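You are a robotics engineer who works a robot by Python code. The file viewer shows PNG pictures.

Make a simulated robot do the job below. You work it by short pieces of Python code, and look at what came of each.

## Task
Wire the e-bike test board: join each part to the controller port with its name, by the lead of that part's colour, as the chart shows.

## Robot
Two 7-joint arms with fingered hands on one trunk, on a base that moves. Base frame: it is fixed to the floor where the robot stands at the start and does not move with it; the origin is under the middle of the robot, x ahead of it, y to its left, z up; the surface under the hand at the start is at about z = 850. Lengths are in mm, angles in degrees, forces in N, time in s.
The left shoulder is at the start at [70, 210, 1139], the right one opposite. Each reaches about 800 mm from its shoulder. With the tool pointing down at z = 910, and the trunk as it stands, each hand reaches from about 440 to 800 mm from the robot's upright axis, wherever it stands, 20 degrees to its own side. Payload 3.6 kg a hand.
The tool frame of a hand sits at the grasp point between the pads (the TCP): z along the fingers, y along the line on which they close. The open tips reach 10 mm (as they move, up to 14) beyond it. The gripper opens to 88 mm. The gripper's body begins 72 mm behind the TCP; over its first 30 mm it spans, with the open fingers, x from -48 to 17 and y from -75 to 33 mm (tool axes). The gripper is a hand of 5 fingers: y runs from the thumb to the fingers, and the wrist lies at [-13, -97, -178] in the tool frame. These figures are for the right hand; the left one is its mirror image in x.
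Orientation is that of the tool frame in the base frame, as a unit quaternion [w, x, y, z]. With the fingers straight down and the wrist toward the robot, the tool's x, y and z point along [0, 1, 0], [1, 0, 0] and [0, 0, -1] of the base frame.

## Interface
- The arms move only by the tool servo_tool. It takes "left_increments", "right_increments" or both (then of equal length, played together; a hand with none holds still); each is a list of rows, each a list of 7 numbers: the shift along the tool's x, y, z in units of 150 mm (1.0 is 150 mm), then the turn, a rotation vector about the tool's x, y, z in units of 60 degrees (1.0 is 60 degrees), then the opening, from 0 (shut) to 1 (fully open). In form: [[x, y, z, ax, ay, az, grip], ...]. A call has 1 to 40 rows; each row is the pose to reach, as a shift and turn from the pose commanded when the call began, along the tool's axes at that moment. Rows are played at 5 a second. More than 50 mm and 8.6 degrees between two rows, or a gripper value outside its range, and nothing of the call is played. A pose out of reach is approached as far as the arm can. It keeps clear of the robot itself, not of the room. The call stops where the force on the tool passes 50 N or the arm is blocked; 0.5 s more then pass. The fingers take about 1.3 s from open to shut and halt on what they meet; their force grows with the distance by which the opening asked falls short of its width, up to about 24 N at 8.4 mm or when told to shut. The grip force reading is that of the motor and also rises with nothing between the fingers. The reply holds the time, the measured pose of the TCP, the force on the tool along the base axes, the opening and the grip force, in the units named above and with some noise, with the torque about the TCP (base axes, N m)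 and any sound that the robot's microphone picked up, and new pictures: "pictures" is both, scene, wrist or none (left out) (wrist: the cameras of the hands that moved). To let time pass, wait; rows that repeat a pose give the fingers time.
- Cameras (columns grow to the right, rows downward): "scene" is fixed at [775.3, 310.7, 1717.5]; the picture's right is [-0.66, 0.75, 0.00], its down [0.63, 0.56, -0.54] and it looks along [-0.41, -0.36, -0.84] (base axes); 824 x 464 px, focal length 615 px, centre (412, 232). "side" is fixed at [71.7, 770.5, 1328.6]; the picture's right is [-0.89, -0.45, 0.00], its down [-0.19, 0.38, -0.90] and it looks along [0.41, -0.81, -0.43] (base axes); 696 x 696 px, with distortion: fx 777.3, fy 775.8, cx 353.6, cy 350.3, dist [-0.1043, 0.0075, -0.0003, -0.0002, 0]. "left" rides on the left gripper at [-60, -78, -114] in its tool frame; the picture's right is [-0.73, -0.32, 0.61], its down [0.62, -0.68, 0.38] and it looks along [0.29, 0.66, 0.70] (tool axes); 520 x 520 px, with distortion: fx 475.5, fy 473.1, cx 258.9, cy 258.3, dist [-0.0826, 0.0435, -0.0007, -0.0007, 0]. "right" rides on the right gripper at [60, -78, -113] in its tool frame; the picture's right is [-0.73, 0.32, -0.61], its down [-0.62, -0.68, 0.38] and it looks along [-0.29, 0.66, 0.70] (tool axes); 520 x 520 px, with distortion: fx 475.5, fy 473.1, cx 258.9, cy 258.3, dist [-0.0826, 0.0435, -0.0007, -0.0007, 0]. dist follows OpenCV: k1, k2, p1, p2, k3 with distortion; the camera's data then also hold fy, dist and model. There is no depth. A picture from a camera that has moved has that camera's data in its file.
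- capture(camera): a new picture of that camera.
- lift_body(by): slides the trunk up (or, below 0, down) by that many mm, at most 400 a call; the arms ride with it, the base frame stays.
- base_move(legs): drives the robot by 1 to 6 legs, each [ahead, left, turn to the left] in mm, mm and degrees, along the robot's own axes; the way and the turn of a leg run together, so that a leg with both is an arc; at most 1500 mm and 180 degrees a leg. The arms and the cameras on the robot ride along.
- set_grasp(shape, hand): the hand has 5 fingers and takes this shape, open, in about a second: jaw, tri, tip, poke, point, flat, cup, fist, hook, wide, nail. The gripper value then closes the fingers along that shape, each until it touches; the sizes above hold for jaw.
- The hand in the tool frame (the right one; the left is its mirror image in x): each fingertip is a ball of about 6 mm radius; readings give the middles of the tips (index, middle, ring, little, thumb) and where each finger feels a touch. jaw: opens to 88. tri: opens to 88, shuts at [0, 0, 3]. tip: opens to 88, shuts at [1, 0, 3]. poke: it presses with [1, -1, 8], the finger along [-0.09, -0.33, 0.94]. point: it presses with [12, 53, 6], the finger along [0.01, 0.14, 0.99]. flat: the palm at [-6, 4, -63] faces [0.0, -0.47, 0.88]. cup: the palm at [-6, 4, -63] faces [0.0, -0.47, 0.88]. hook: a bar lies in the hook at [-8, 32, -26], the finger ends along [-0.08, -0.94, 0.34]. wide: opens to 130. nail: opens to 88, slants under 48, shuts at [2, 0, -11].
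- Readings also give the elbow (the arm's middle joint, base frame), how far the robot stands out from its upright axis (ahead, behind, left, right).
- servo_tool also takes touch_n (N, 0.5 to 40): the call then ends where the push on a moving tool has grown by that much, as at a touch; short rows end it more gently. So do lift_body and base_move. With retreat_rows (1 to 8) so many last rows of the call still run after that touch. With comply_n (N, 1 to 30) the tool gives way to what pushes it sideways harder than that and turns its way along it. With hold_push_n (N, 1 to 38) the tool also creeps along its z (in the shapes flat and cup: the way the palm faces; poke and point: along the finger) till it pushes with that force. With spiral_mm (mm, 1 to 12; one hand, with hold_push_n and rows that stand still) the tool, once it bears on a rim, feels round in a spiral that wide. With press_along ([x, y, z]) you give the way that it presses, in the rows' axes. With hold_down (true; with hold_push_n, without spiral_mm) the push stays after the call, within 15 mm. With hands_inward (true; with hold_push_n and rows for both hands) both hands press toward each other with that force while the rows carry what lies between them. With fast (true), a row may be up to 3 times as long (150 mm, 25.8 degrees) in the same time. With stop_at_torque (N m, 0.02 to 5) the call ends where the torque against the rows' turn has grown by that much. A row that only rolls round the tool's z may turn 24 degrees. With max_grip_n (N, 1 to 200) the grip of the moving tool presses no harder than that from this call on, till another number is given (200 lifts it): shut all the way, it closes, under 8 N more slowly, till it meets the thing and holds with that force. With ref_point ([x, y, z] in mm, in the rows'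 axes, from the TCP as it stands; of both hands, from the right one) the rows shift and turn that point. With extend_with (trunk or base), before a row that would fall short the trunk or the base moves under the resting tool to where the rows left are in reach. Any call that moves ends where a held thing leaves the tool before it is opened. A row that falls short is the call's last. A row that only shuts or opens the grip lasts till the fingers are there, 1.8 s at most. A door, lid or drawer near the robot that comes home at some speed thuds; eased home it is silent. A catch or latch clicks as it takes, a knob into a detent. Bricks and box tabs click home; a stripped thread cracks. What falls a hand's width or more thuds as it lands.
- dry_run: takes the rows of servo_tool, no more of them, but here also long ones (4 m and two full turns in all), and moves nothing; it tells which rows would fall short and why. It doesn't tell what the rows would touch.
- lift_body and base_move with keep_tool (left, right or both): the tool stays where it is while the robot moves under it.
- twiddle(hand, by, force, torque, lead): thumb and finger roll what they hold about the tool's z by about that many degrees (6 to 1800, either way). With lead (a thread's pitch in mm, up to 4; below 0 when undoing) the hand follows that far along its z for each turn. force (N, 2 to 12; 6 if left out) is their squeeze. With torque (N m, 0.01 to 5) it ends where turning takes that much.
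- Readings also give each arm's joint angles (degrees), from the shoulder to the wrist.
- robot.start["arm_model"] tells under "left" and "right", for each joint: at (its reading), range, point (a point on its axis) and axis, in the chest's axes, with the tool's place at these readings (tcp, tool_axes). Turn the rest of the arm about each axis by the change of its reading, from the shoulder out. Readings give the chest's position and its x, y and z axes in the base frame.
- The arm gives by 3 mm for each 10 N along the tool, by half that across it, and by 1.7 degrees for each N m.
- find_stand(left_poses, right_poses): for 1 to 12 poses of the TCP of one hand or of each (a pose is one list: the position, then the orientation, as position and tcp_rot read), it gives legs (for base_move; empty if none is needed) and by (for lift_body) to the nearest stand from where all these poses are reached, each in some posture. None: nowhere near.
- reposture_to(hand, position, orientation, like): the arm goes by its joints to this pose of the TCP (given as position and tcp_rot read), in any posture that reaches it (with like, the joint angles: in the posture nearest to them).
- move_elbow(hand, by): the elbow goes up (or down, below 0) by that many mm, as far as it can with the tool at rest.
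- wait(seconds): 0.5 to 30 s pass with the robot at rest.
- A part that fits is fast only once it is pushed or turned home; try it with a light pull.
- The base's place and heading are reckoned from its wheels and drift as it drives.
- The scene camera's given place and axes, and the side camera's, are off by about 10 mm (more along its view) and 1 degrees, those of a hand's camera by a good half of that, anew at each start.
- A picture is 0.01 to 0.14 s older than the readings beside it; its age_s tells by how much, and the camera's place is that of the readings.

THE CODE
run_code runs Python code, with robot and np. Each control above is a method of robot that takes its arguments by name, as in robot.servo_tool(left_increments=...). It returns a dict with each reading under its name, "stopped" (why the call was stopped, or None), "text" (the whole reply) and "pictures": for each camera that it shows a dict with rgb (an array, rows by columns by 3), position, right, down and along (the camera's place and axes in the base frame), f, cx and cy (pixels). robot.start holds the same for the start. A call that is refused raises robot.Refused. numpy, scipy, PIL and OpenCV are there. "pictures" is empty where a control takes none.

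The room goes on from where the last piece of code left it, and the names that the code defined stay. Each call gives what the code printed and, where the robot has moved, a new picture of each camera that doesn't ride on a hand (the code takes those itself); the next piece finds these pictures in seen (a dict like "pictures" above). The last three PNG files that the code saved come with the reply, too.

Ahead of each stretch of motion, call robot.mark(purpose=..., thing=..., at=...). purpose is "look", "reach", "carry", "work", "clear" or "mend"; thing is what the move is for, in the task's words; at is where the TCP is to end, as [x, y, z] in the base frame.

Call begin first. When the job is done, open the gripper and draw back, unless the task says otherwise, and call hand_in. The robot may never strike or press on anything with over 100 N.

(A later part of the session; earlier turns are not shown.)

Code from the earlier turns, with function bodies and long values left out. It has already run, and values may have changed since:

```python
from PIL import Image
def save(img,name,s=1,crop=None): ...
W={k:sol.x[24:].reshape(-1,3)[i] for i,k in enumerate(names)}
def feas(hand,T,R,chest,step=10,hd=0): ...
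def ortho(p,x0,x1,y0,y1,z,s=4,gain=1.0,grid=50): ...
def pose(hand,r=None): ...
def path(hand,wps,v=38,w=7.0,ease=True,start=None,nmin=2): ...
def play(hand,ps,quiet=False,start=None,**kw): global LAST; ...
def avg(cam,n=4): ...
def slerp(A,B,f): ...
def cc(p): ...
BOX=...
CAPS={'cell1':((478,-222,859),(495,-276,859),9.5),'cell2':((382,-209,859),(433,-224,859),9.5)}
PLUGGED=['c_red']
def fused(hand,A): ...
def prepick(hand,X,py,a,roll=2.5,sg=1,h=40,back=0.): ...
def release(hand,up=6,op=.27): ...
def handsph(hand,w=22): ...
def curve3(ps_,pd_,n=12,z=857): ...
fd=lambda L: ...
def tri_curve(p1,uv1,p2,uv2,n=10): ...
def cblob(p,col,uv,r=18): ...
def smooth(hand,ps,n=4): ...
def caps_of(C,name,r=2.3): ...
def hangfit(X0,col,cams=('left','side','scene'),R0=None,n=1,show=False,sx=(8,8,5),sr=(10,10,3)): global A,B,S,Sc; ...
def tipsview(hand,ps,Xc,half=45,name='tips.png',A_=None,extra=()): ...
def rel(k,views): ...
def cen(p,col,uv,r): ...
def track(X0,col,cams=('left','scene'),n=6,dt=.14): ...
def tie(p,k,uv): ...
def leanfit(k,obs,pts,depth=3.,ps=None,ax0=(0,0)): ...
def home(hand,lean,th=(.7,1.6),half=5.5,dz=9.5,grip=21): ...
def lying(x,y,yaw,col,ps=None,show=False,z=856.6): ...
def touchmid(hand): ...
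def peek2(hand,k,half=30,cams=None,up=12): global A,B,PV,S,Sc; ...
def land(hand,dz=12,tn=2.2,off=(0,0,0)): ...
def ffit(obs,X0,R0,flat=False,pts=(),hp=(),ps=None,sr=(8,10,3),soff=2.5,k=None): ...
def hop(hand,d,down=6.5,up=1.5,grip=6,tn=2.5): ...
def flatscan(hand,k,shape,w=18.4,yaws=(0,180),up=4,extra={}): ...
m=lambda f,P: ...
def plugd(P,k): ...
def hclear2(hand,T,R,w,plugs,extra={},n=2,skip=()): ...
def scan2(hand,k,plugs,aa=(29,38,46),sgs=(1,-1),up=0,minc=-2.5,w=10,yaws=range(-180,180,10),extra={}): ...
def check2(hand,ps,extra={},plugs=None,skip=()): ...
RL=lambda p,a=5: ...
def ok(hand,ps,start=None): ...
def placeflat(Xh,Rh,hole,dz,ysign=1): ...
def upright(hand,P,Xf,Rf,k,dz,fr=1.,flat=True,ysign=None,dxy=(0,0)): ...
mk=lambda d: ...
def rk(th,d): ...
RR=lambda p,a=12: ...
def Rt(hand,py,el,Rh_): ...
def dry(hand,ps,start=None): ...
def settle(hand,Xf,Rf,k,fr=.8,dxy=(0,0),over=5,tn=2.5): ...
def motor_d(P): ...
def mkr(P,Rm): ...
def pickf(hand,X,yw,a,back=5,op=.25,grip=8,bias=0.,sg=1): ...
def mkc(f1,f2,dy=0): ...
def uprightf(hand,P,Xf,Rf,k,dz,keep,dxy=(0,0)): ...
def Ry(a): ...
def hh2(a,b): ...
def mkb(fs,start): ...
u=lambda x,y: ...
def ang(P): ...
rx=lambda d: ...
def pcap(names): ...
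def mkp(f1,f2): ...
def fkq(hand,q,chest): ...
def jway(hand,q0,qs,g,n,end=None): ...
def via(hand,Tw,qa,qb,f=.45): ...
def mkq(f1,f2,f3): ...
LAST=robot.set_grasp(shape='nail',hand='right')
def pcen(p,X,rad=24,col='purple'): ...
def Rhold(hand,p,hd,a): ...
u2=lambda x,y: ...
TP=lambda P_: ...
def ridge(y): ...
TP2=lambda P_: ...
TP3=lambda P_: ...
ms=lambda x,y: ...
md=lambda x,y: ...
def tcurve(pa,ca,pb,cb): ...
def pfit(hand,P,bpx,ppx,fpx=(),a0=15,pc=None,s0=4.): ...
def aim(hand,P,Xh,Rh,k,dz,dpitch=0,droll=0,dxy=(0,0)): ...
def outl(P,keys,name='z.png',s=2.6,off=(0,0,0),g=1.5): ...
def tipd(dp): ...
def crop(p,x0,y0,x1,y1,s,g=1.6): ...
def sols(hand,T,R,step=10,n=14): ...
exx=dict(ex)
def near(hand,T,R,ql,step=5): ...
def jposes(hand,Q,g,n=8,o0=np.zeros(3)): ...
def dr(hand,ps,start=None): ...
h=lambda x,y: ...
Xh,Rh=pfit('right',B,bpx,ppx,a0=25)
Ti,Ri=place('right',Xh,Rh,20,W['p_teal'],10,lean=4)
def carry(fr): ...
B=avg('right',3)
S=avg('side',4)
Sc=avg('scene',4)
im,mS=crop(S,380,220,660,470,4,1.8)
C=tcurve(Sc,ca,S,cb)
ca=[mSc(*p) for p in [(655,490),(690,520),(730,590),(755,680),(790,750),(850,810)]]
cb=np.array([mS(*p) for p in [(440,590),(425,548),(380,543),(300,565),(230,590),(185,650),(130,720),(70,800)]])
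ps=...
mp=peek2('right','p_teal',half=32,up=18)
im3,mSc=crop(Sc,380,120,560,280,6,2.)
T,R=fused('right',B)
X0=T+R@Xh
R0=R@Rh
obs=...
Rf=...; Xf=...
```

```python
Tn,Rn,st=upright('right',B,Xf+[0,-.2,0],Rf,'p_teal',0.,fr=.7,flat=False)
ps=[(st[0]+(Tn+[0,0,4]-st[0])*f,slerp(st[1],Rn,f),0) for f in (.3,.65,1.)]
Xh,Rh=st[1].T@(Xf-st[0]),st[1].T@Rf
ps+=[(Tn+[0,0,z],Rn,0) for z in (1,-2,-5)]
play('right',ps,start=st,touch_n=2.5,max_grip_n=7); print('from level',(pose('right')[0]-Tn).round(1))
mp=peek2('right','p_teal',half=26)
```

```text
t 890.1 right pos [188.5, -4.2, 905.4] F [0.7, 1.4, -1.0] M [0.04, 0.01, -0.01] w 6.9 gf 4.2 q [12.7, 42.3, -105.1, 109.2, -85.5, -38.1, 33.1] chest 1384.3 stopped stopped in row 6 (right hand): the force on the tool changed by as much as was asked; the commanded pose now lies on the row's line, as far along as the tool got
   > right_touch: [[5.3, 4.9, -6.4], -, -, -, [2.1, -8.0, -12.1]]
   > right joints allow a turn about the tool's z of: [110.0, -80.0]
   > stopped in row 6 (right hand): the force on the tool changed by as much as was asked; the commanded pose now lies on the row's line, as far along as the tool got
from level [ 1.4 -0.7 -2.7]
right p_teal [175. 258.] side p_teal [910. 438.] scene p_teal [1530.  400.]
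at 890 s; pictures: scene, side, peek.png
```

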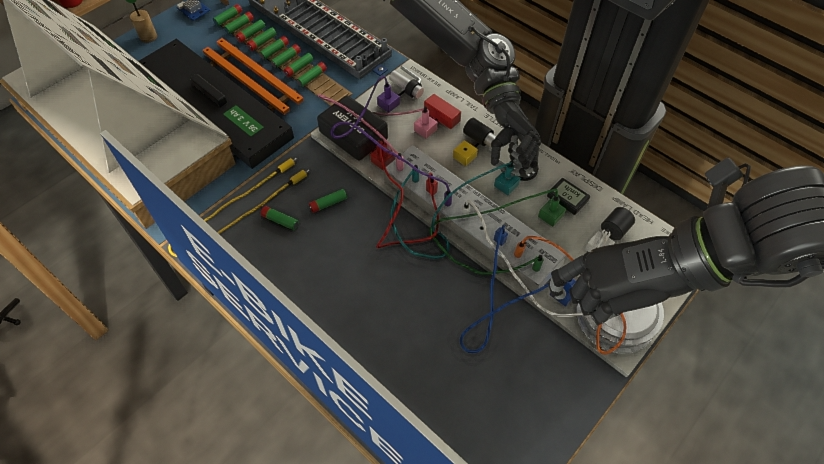

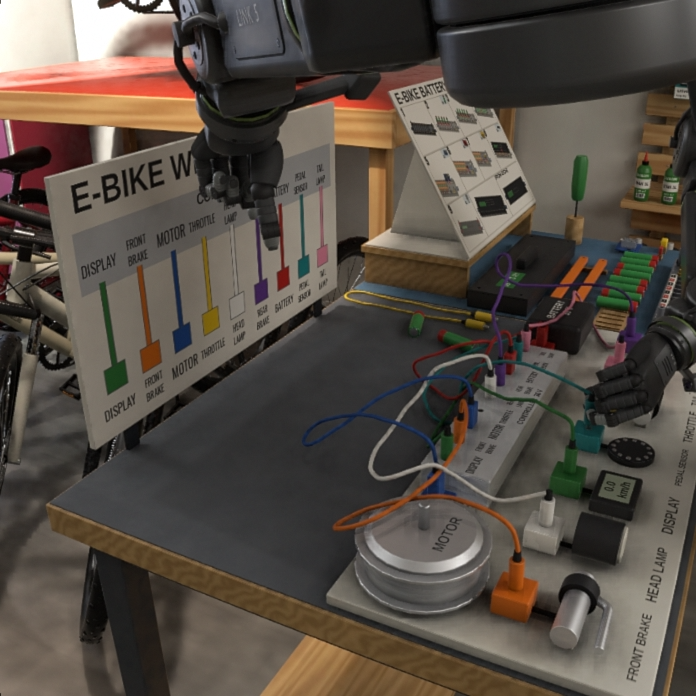

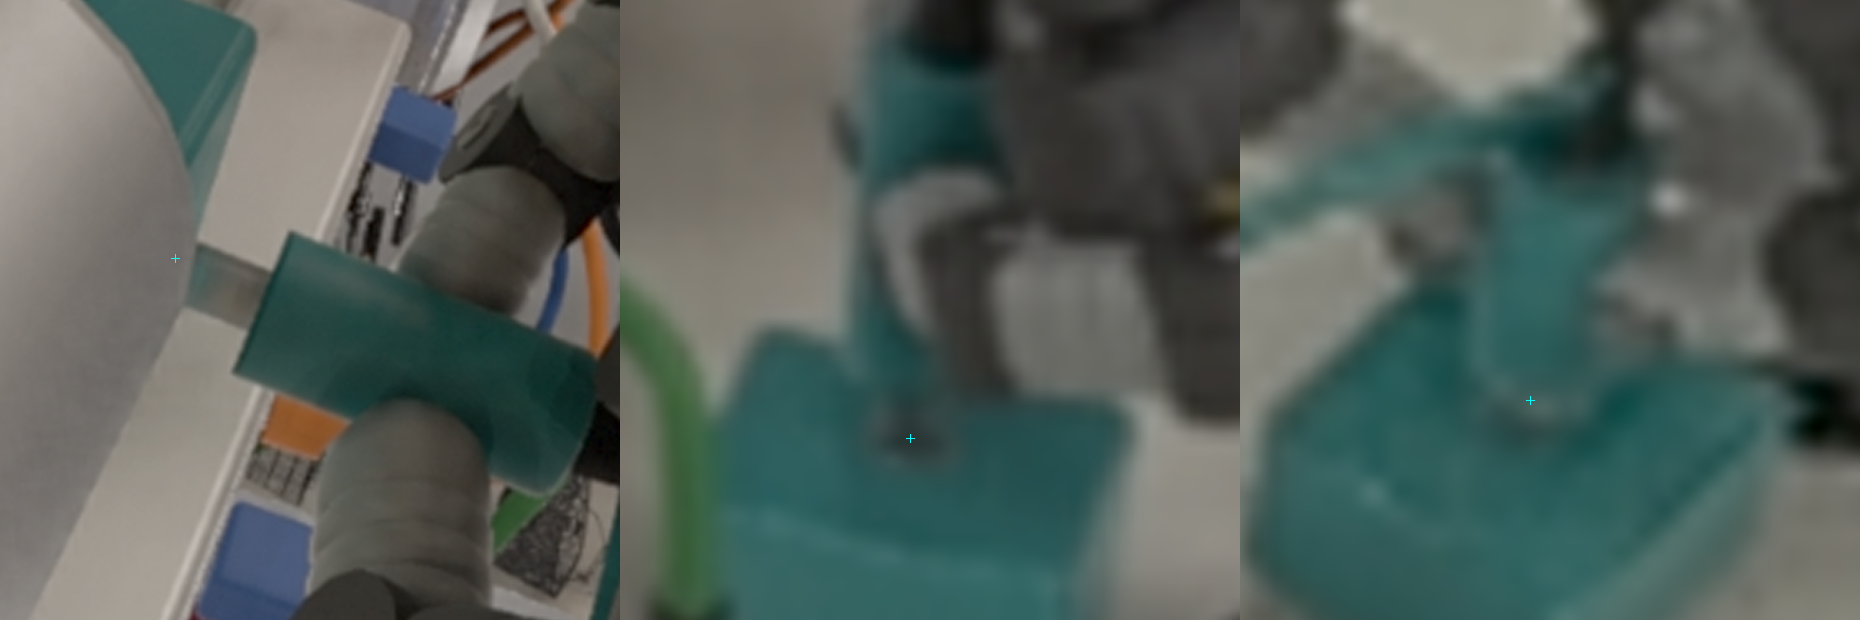

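```python
T,R=fused('right',B); X0=T+R@Xh; R0=R@Rh
obs=[(B,'b',[mp[0](*p) for p in [(292,232),(340,250),(395,271),(530,325),(590,352),(235,372),(290,394),(345,417),(500,480),(535,494)]]),
     (B,'p',[mp[0](*p) for p in [(210,246),(265,268),(195,309),(240,327)]]),
     (S,'b',[mp[1](*p) for p in [(868,70),(855,200),(845,330)]]),
     (Sc,'b',[mp[2](*p) for p in [(1480,230),(1472,330),(1598,360)]])]
Xf,Rf,off=ffit(obs,X0,R0,False,pts=[(S,mp[1](910,438),21.3,1.)],ps=[B,S,Sc],k='p_teal',soff=4)
print(hclear2('right',T-[0,0,13],R,8,PLUGGED,exx,4,('p_teal',)),BOX['thr'],T+R@[60,-78,-113]); print(LAST['right_fingertips'])
```

```text
ffit [-1.1  0.3  0.4  1.7  2.4 -0.  -3.5 -3.5 -0.1] res [-0.2  0.1  0.6  0.8 -0.3  0.  -0.4 -0.1  0.3  0.3 -1.3 -1.2 -0.5 -0.6  0.2  0.2 -0.3  0.  -1.4 -1.7  0.4 -0.6] axis [-0.04 -0.02 -1.  ]
   ball-hole [-0.3 -0.6  0.6] centre [ 0.5 -0.2 21.9]
[(15.7, 'thr', 22), (18.0, 'board', 75), (28.0, 'mat', 75), (32.3, 'p_yellow', 22)] ((112, -135, 0), (145, -65, 890)) [  91.25 -117.67  901.32]
[[3.1, 8.0, -11.0], [-7.5, -2.3, -46.0], [-21.6, -5.1, -51.6], [-31.0, -5.8, -57.1], [2.4, -10.9, -12.6]]
at 890 s; pictures: fit.png
```

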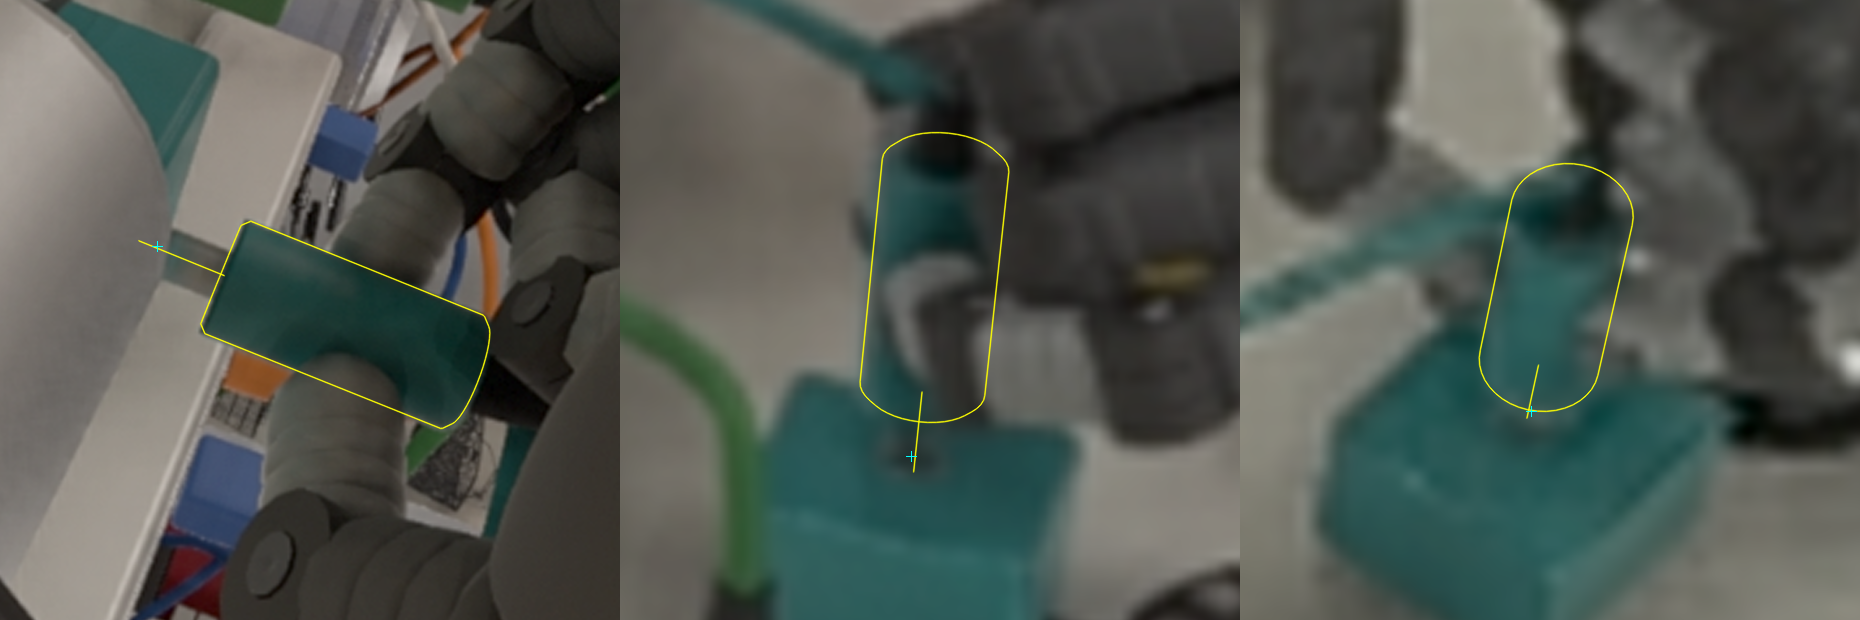

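```python
robot.mark(purpose='work',thing='teal lead: press the plug into the pedal sensor socket',at=[187,-5,895])
r=home('right',(0.6,0.1))
print(r)
mp=peek2('right','p_teal',half=26)
```

```text
t 891.5 right pos [187.7, -4.6, 900.5] F [-0.6, 0.2, 3.7] M [0.03, 0.04, -0.03] w 6.5 gf 9.1 q [12.5, 42.0, -105.2, 108.0, -86.8, -38.3, 34.6] chest 1384.3 stopped None
   > right_touch: [[5.0, 5.4, -6.8], -, -, -, [2.4, -5.9, -12.1]]
   > right joints allow a turn about the tool's z of: [100.0, -80.0]
t 892.6 right pos [189.1, -4.2, 893.8] F [2.9, 2.8, 11.6] M [0.03, 0.11, -0.03] w 4.6 gf 21.1 q [12.5, 41.3, -105.3, 106.0, -88.5, -38.4, 36.8] chest 1382.8 stopped None
   > right_touch: [[4.3, 6.3, -10.1], [-7.7, 3.1, -25.4], -, -, [1.4, -5.7, -11.8]]
   > right joints allow a turn about the tool's z of: [100.0, -80.0]
   > heard: snap
[[3.0, 7.4, -8.7], [-7.0, -2.0, -49.2], [-21.7, -3.5, -55.7], [-31.0, -3.9, -58.7], [0.4, -8.8, -12.6]]
True
right p_teal [175. 258.] side p_teal [910. 438.] scene p_teal [1530.  400.]
at 893 s; pictures: scene, side, peek.png
```

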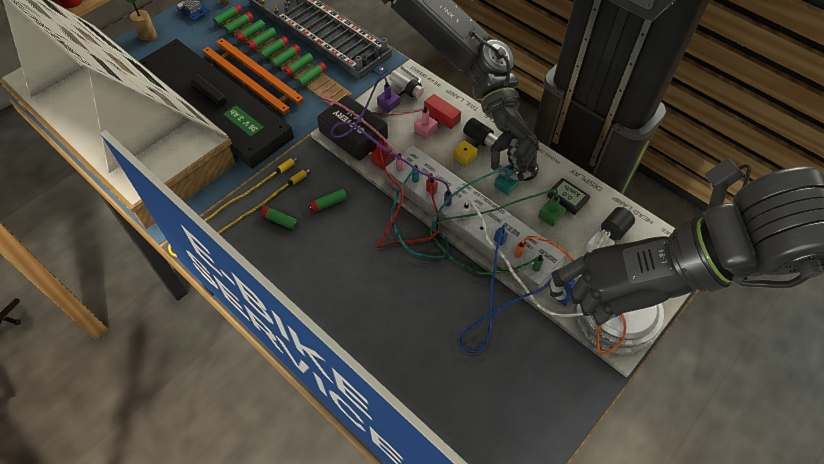

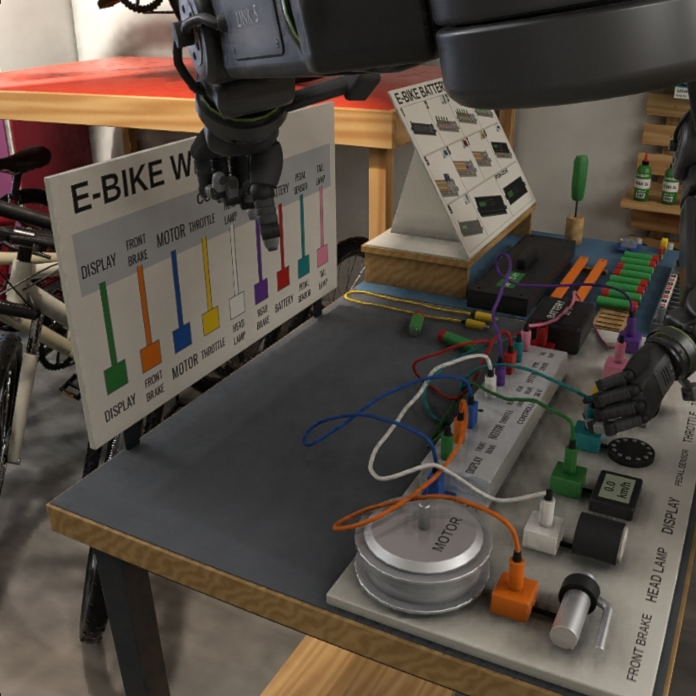

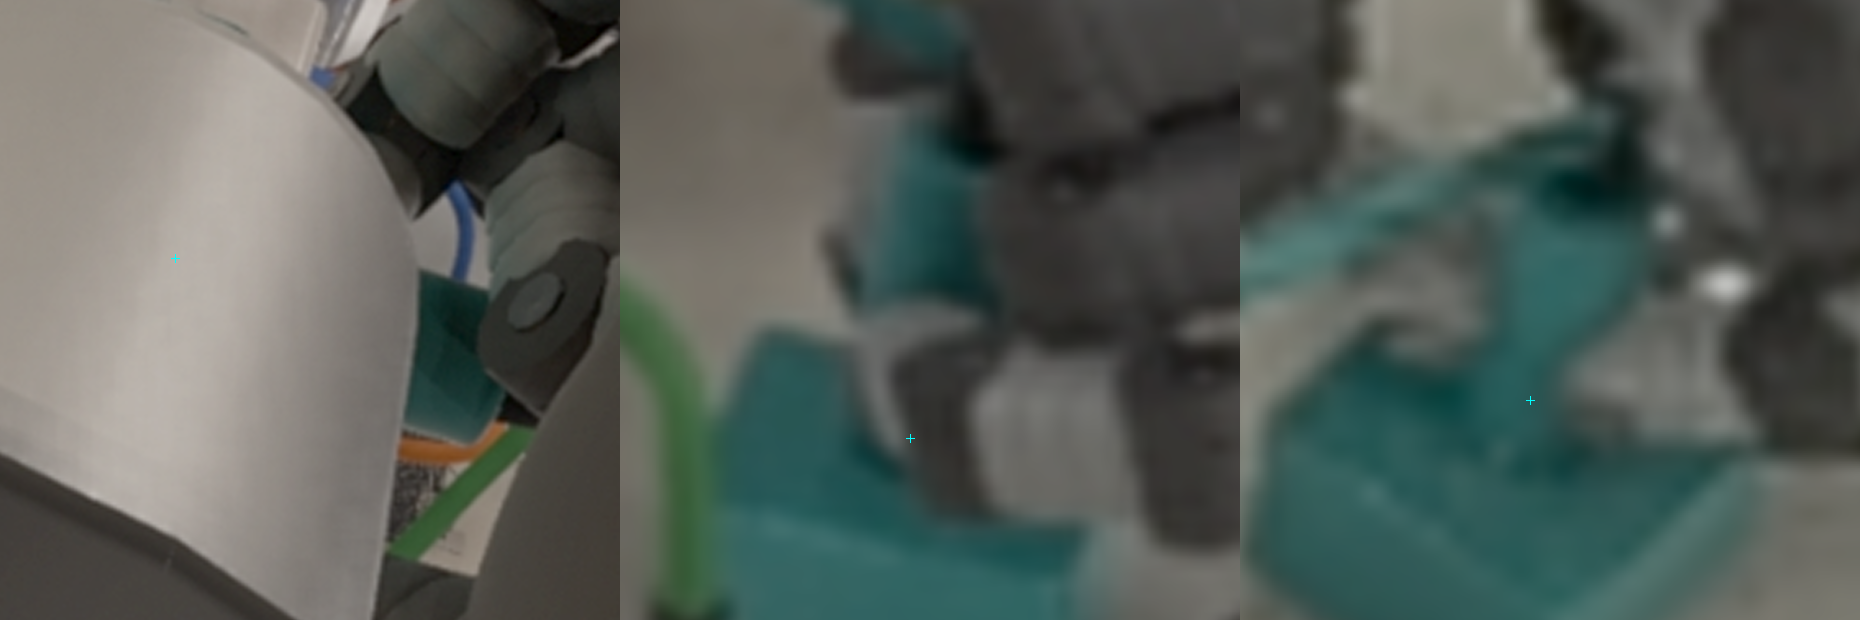

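```python
PLUGGED.append('p_teal')
robot.mark(purpose='clear',thing='teal lead',at=[187,-5,898])
release('right',5,.2)
print(pose('right')[0],LAST['right_force'],LAST.get('right_touch'))
Sc=avg('scene',10); S=avg('side',8); A=avg('left',4)
im,mSc=crop(Sc,140,90,400,280,6,1.8); Image.fromarray(im).save('a.png')
im,mS=crop(S,330,230,600,380,6,1.6); Image.fromarray(im).save('b.png')
save(ortho(cc(Sc),300,680,-460,-150,856,s=3.2,gain=1.6),'c.png')
print({k:BOX[k] for k in ('pack','stand','stand2','batt','chart','mat')},CAPS)
```

```text
[187.5  -5.9 896.2] [-0.8, -1.1, 2.1] [None, [-8.6, 4.2, -19.4], None, None, None]
{'pack': ((345, -800, 0), (455, -375, 890)), 'stand': ((458, -900, 850), (700, -387, 928)), 'stand2': ((510, -900, 850), (700, -400, 1130)), 'batt': ((238, -330, 0), (322, -232, 907)), 'chart': ((645, -290, 850), (660, 285, 1180)), 'mat': ((50, -900, 0), (655, 345, 850))} {'cell1': ((478, -222, 859), (495, -276, 859), 9.5), 'cell2': ((382, -209, 859), (433, -224, 859), 9.5), 'hl': (array([122., 182., 879.]), array([134., 182., 879.]), 21)}
at 894 s; pictures: scene, side, a.png, b.png, c.png
```

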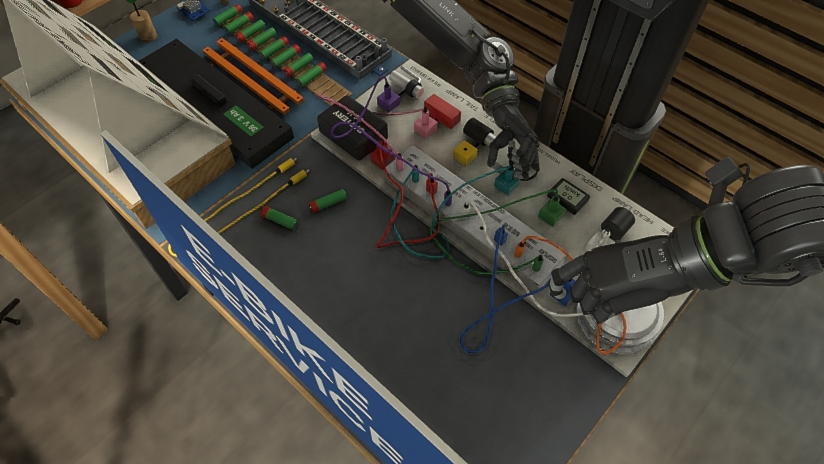

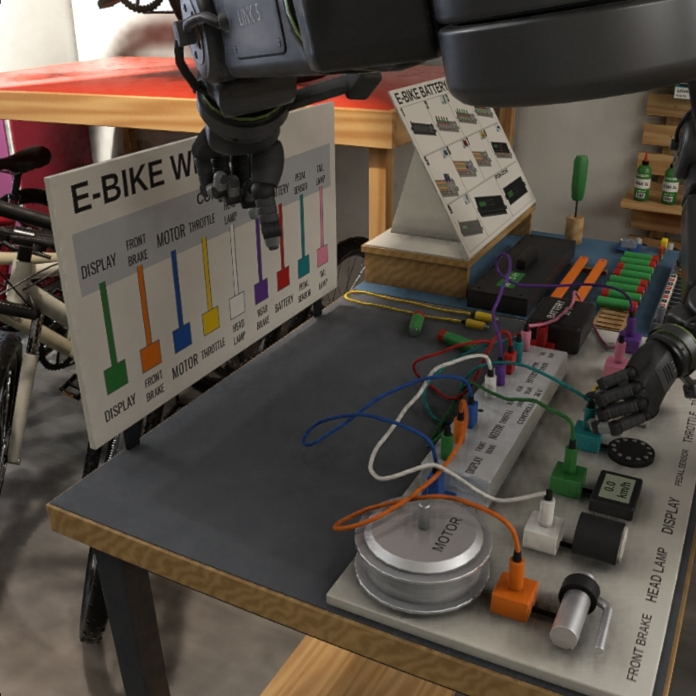

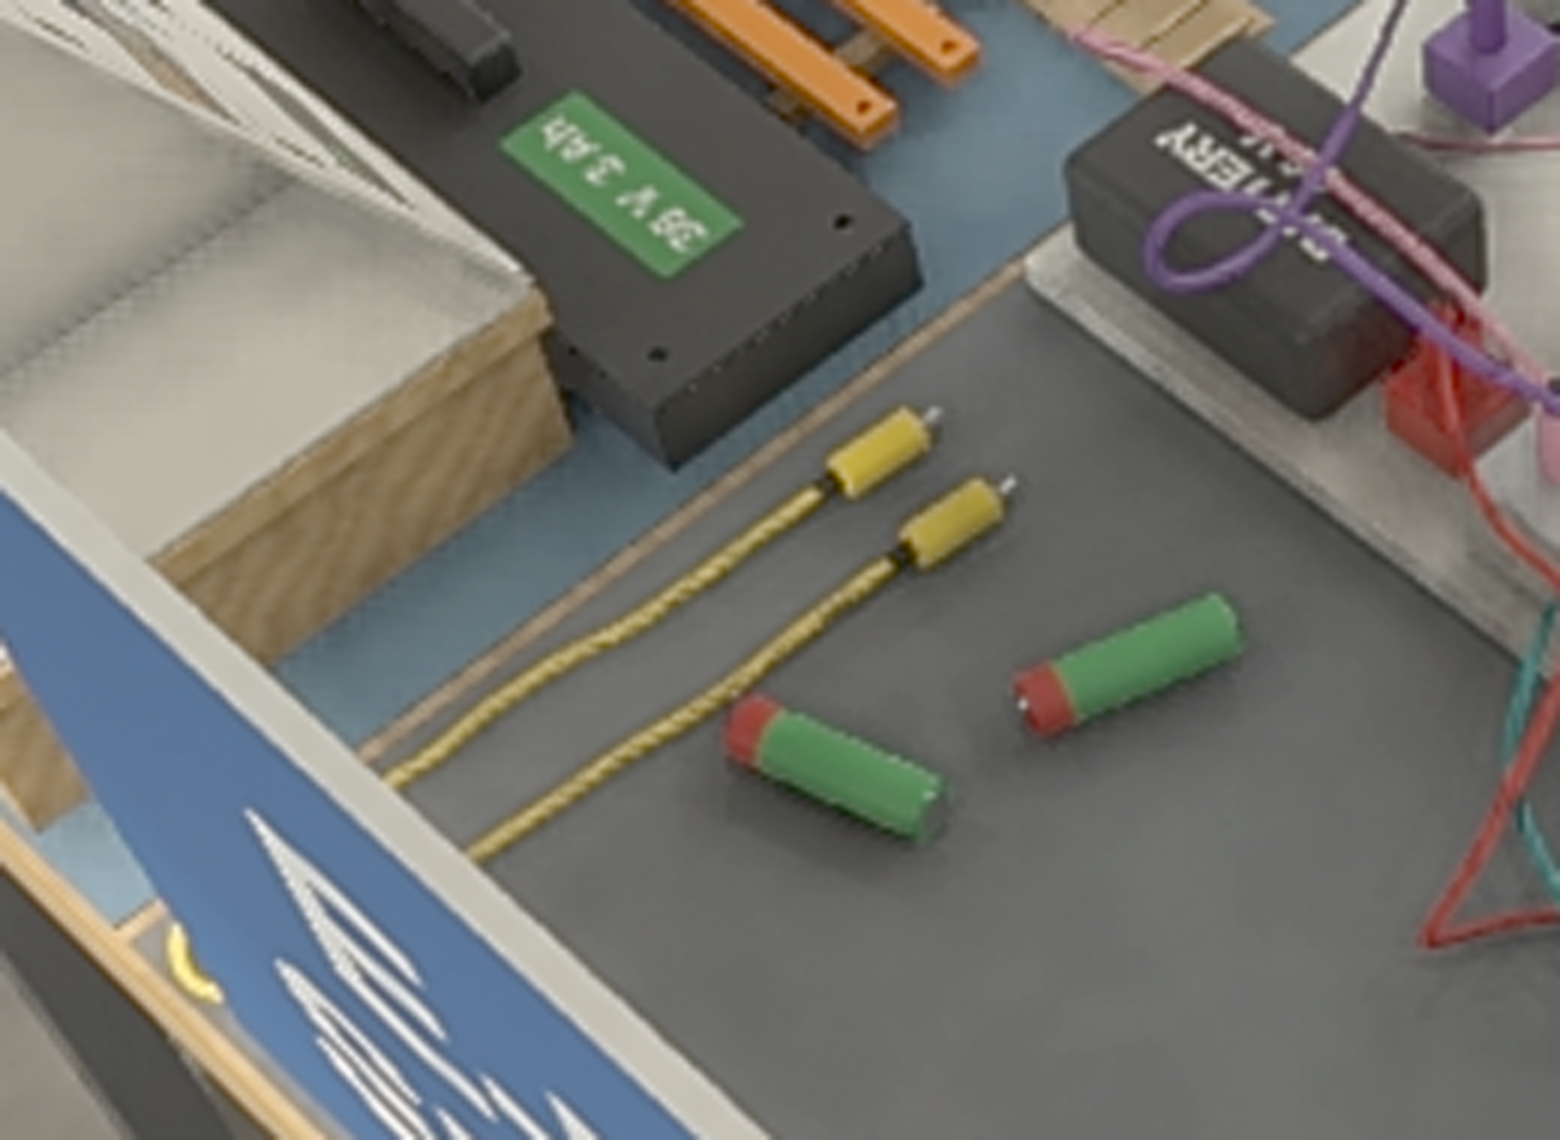

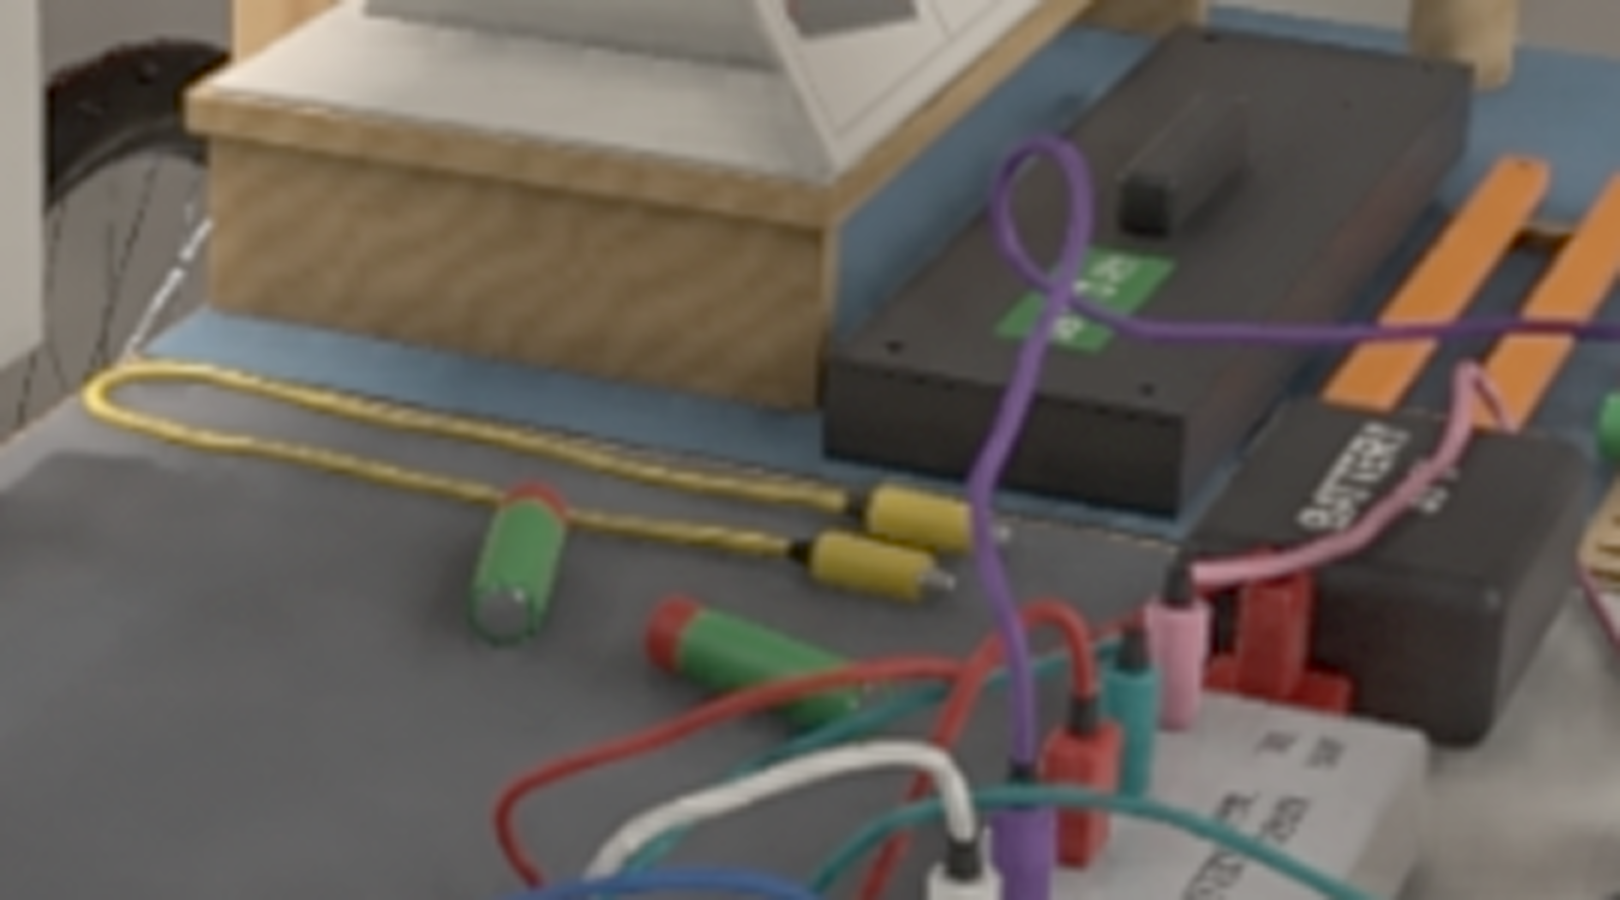

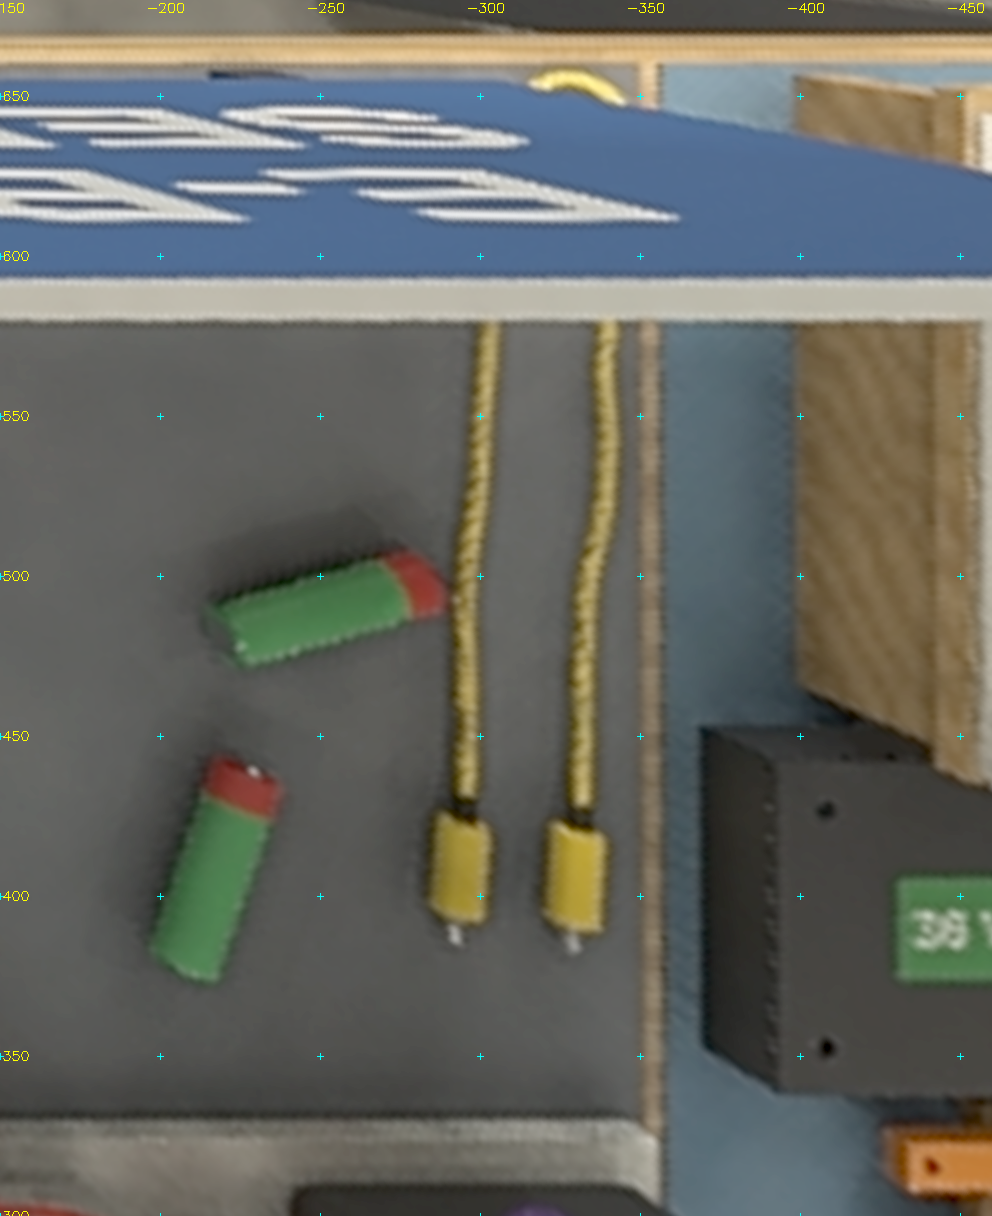

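```python
Y1,y1=lying(409,-293,178,'yellow',ps=[S,Sc]); Y2,y2=lying(406,-330,178,'yellow',ps=[S,Sc]); print(Y1,y1,Y2,y2)
ch=np.array(LAST['chest position']); print(ch)
for dz in (0,-60,-120,-180):
    for yaw in (178,168,158):
        out=[]
        for a in (10,16,22,27):
            T_,R_=prepick('right',Y1,yaw,a,2,1,0); f=feas('right',T_,R_,ch+[0,0,dz],8); f2=feas('right',T_+[0,0,80],R_,ch+[0,0,dz],8)
            out.append('a%d m%d/%d %s'%(a,f[0],f2[0],f[1].round().astype(int).tolist() if f[1] is not None and a==22 else ''))
        print(dz,yaw,' | '.join(out))
```

```text
autofit [-0.34  0.43 -0.38  0.57 -0.32  0.01] n [18, 24] medres 0.45 X [ 409.37 -293.44  856.94] axis [-1.    0.04  0.01] tip [ 385.39 -292.37  857.08]
autofit [ 0.16 -0.25  0.03  0.45 -0.02  0.  ] n [12, 24] medres 0.49 X [ 405.98 -329.75  856.44] axis [-1.    0.04  0.  ] tip [ 382.   -328.72  856.45]
[ 409.37 -293.44  856.94] 177.4348776733558 [ 405.98 -329.75  856.44] 177.54619649833356
[   1.    -0.2 1383.3]
0 178 a10 m16/16  | a16 m0/0  | a22 m-14/-14 [61, 33, -130, 40, -16, 64, 72] | a27 m-26/-26 
0 168 a10 m17/32  | a16 m8/15  | a22 m0/0 [59, 39, -120, 46, -21, 58, 80] | a27 m-12/-12 
0 158 a10 m20/39  | a16 m10/34  | a22 m0/19 [54, 45, -110, 52, -28, 52, 88] | a27 m-8/7 
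-60 178 a10 m16/16  | a16 m0/0  | a22 m-14/-14 [72, 44, -128, 61, -27, 60, 82] | a27 m-26/-26 
-60 168 a10 m17/30  | a16 m8/15  | a22 m0/0 [67, 50, -117, 65, -33, 56, 91] | a27 m-12/-12 
-60 158 a10 m20/37  | a16 m10/31  | a22 m0/19 [66, 54, -116, 69, -31, 49, 96] | a27 m-8/7 
-120 178 a10 m16/16  | a16 m0/0  | a22 m-14/-14 [79, 52, -124, 74, 144, -61, -88] | a27 m-26/-26 
-120 168 a10 m17/28  | a16 m8/15  | a22 m0/0 [72, 58, -112, 77, 138, -58, -78] | a27 m-12/-12 
-120 158 a10 m20/34  | a16 m10/29  | a22 m0/19 [71, 62, -111, 81, -42, 51, 108] | a27 m-8/7 
-180 178 a10 m16/16  | a16 m0/0  | a22 m-14/-14 [85, 59, -120, 83, 137, -66, -79] | a27 m-26/-26 
-180 168 a10 m17/21  | a16 m8/15  | a22 m0/0 [86, 62, -120, 86, 139, -60, -73] | a27 m-12/-12 
-180 158 a10 m20/25  | a16 m10/22  | a22 m0/19 [86, 66, -121, 90, -41, 53, 113] | a27 m-8/7
at 894 s; pictures: none, as the robot has not moved
```

```python
im,mSc=crop(Sc,0,0,300,200,5,1.3); Image.fromarray(im).save('a.png')
im,mS=crop(S,340,60,580,330,5,1.3); Image.fromarray(im).save('b.png')
print(np.round(handsph('right',22),0).tolist())
```

```text
[[2.0, 17.0, -10.0, 6.0], [3.0, 21.0, -12.0, 6.0], [3.0, 25.0, -12.0, 6.0], [3.0, 29.0, -14.0, 6.0], [3.0, 29.0, -14.0, 6.0], [4.0, 31.0, -18.0, 7.0], [4.0, 32.0, -23.0, 7.0], [5.0, 33.0, -28.0, 8.0], [5.0, 33.0, -28.0, 8.0], [6.0, 29.0, -39.0, 9.0], [7.0, 26.0, -51.0, 10.0], [8.0, 22.0, -62.0, 11.0], [2.0, -17.0, -12.0, 7.0], [1.0, -23.0, -14.0, 7.0], [1.0, -29.0, -16.0, 7.0], [0.0, -35.0, -18.0, 7.0], [0.0, -35.0, -18.0, 7.0], [1.0, -37.0, -28.0, 8.0], [2.0, -39.0, -38.0, 9.0], [2.0, -40.0, -48.0, 10.0], [2.0, -40.0, -48.0, 10.0], [1.0, -41.0, -56.0, 12.0], [1.0, -41.0, -64.0, 15.0], [0.0, -42.0, -72.0, 17.0], [-8.0, 22.0, -62.0, 10.0], [-8.0, 22.0, -49.0, 9.0], [-8.0, 23.0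, -35.0, 9.0], [-8.0, 23.0, -22.0, 8.0], [-8.0, 23.0, -22.0, 8.0], [-8.0, 16.0, -23.0, 8.0], [-8.0, 10.0, -23.0, 7.0], [-8.0, 3.0, -24.0, 7.0], [-8.0, 3.0, -24.0, 7.0], [-8.0, 1.0, -29.0, 7.0], [-8.0, -2.0, -35.0, 7.0], [-8.0, -4.0, -40.0, 7.0], [-23.0, 22.0, -63.0, 10.0], [-23.0, 22.0, -51.0, 9.0], [-23.0, 21.0, -38.0, 9.0], [-23.0, 21.0, -26.0, 8.0], [-23.0, 21.0, -26.0, 8.0], [-23.0, 14.0, -27.0, 8.0], [-22.0, 7.0, -28.0, 7.0], [-22.0, 0.0, -29.0, 7.0], [-22.0, 0.0, -29.0, 7.0], [-22.0, -2.0, -35.0, 7.0], [-21.0, -5.0, -41.0, 7.0], [-21.0, -7.0, -47.0, 7.0], [-38.0, 19.0, -65.0, 10.0], [-38.0, 19.0, -54.0, 9.0], [-39.0, 18.0, -42.0, 9.0], [-39.0, 18.0, -31.0, 8.0], [-39.0, 18.0, -31.0, 8.0], [-38.0, 11.0, -33.0, 8.0], [-36.0, 4.0, -34.0, 7.0], [-35.0, -3.0, -36.0, 7.0], [-35.0, -3.0, -36.0, 7.0], [-33.0, -4.0, -41.0, 7.0], [-32.0, -6.0, -47.0, 7.0], [-30.0, -7.0, -52.0, 7.0], [3.0, 12.0, -68.0, 14.0], [3.0, -4.0, -80.0, 15.0], [3.0, -19.0, -93.0, 17.0], [3.0, -35.0, -105.0, 18.0], [-33.0, 10.0, -70.0, 14.0], [-30.0, -5.0, -82.0, 15.0], [-28.0, -20.0, -93.0, 17.0], [-25.0, -35.0, -105.0, 18.0], [-12.0, -52.0, -118.0, 40.0], [-12.0, -67.0, -138.0, 41.0], [-12.0, -82.0, -158.0, 43.0], [-12.0, -97.0, -178.0, 44.0], [30.0, -62.0, -122.0, 6.0], [41.0, -70.0, -122.0, 8.0], [53.0, -79.0, -123.0, 9.0], [64.0, -87.0, -123.0, 11.0], [64.0, -87.0, -123.0, 11.0], [66.0, -91.0, -128.0, 11.0], [68.0, -96.0, -132.0, 11.0], [70.0, -100.0, -137.0, 11.0]]
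at 894 s; pictures: a.png, b.png
```

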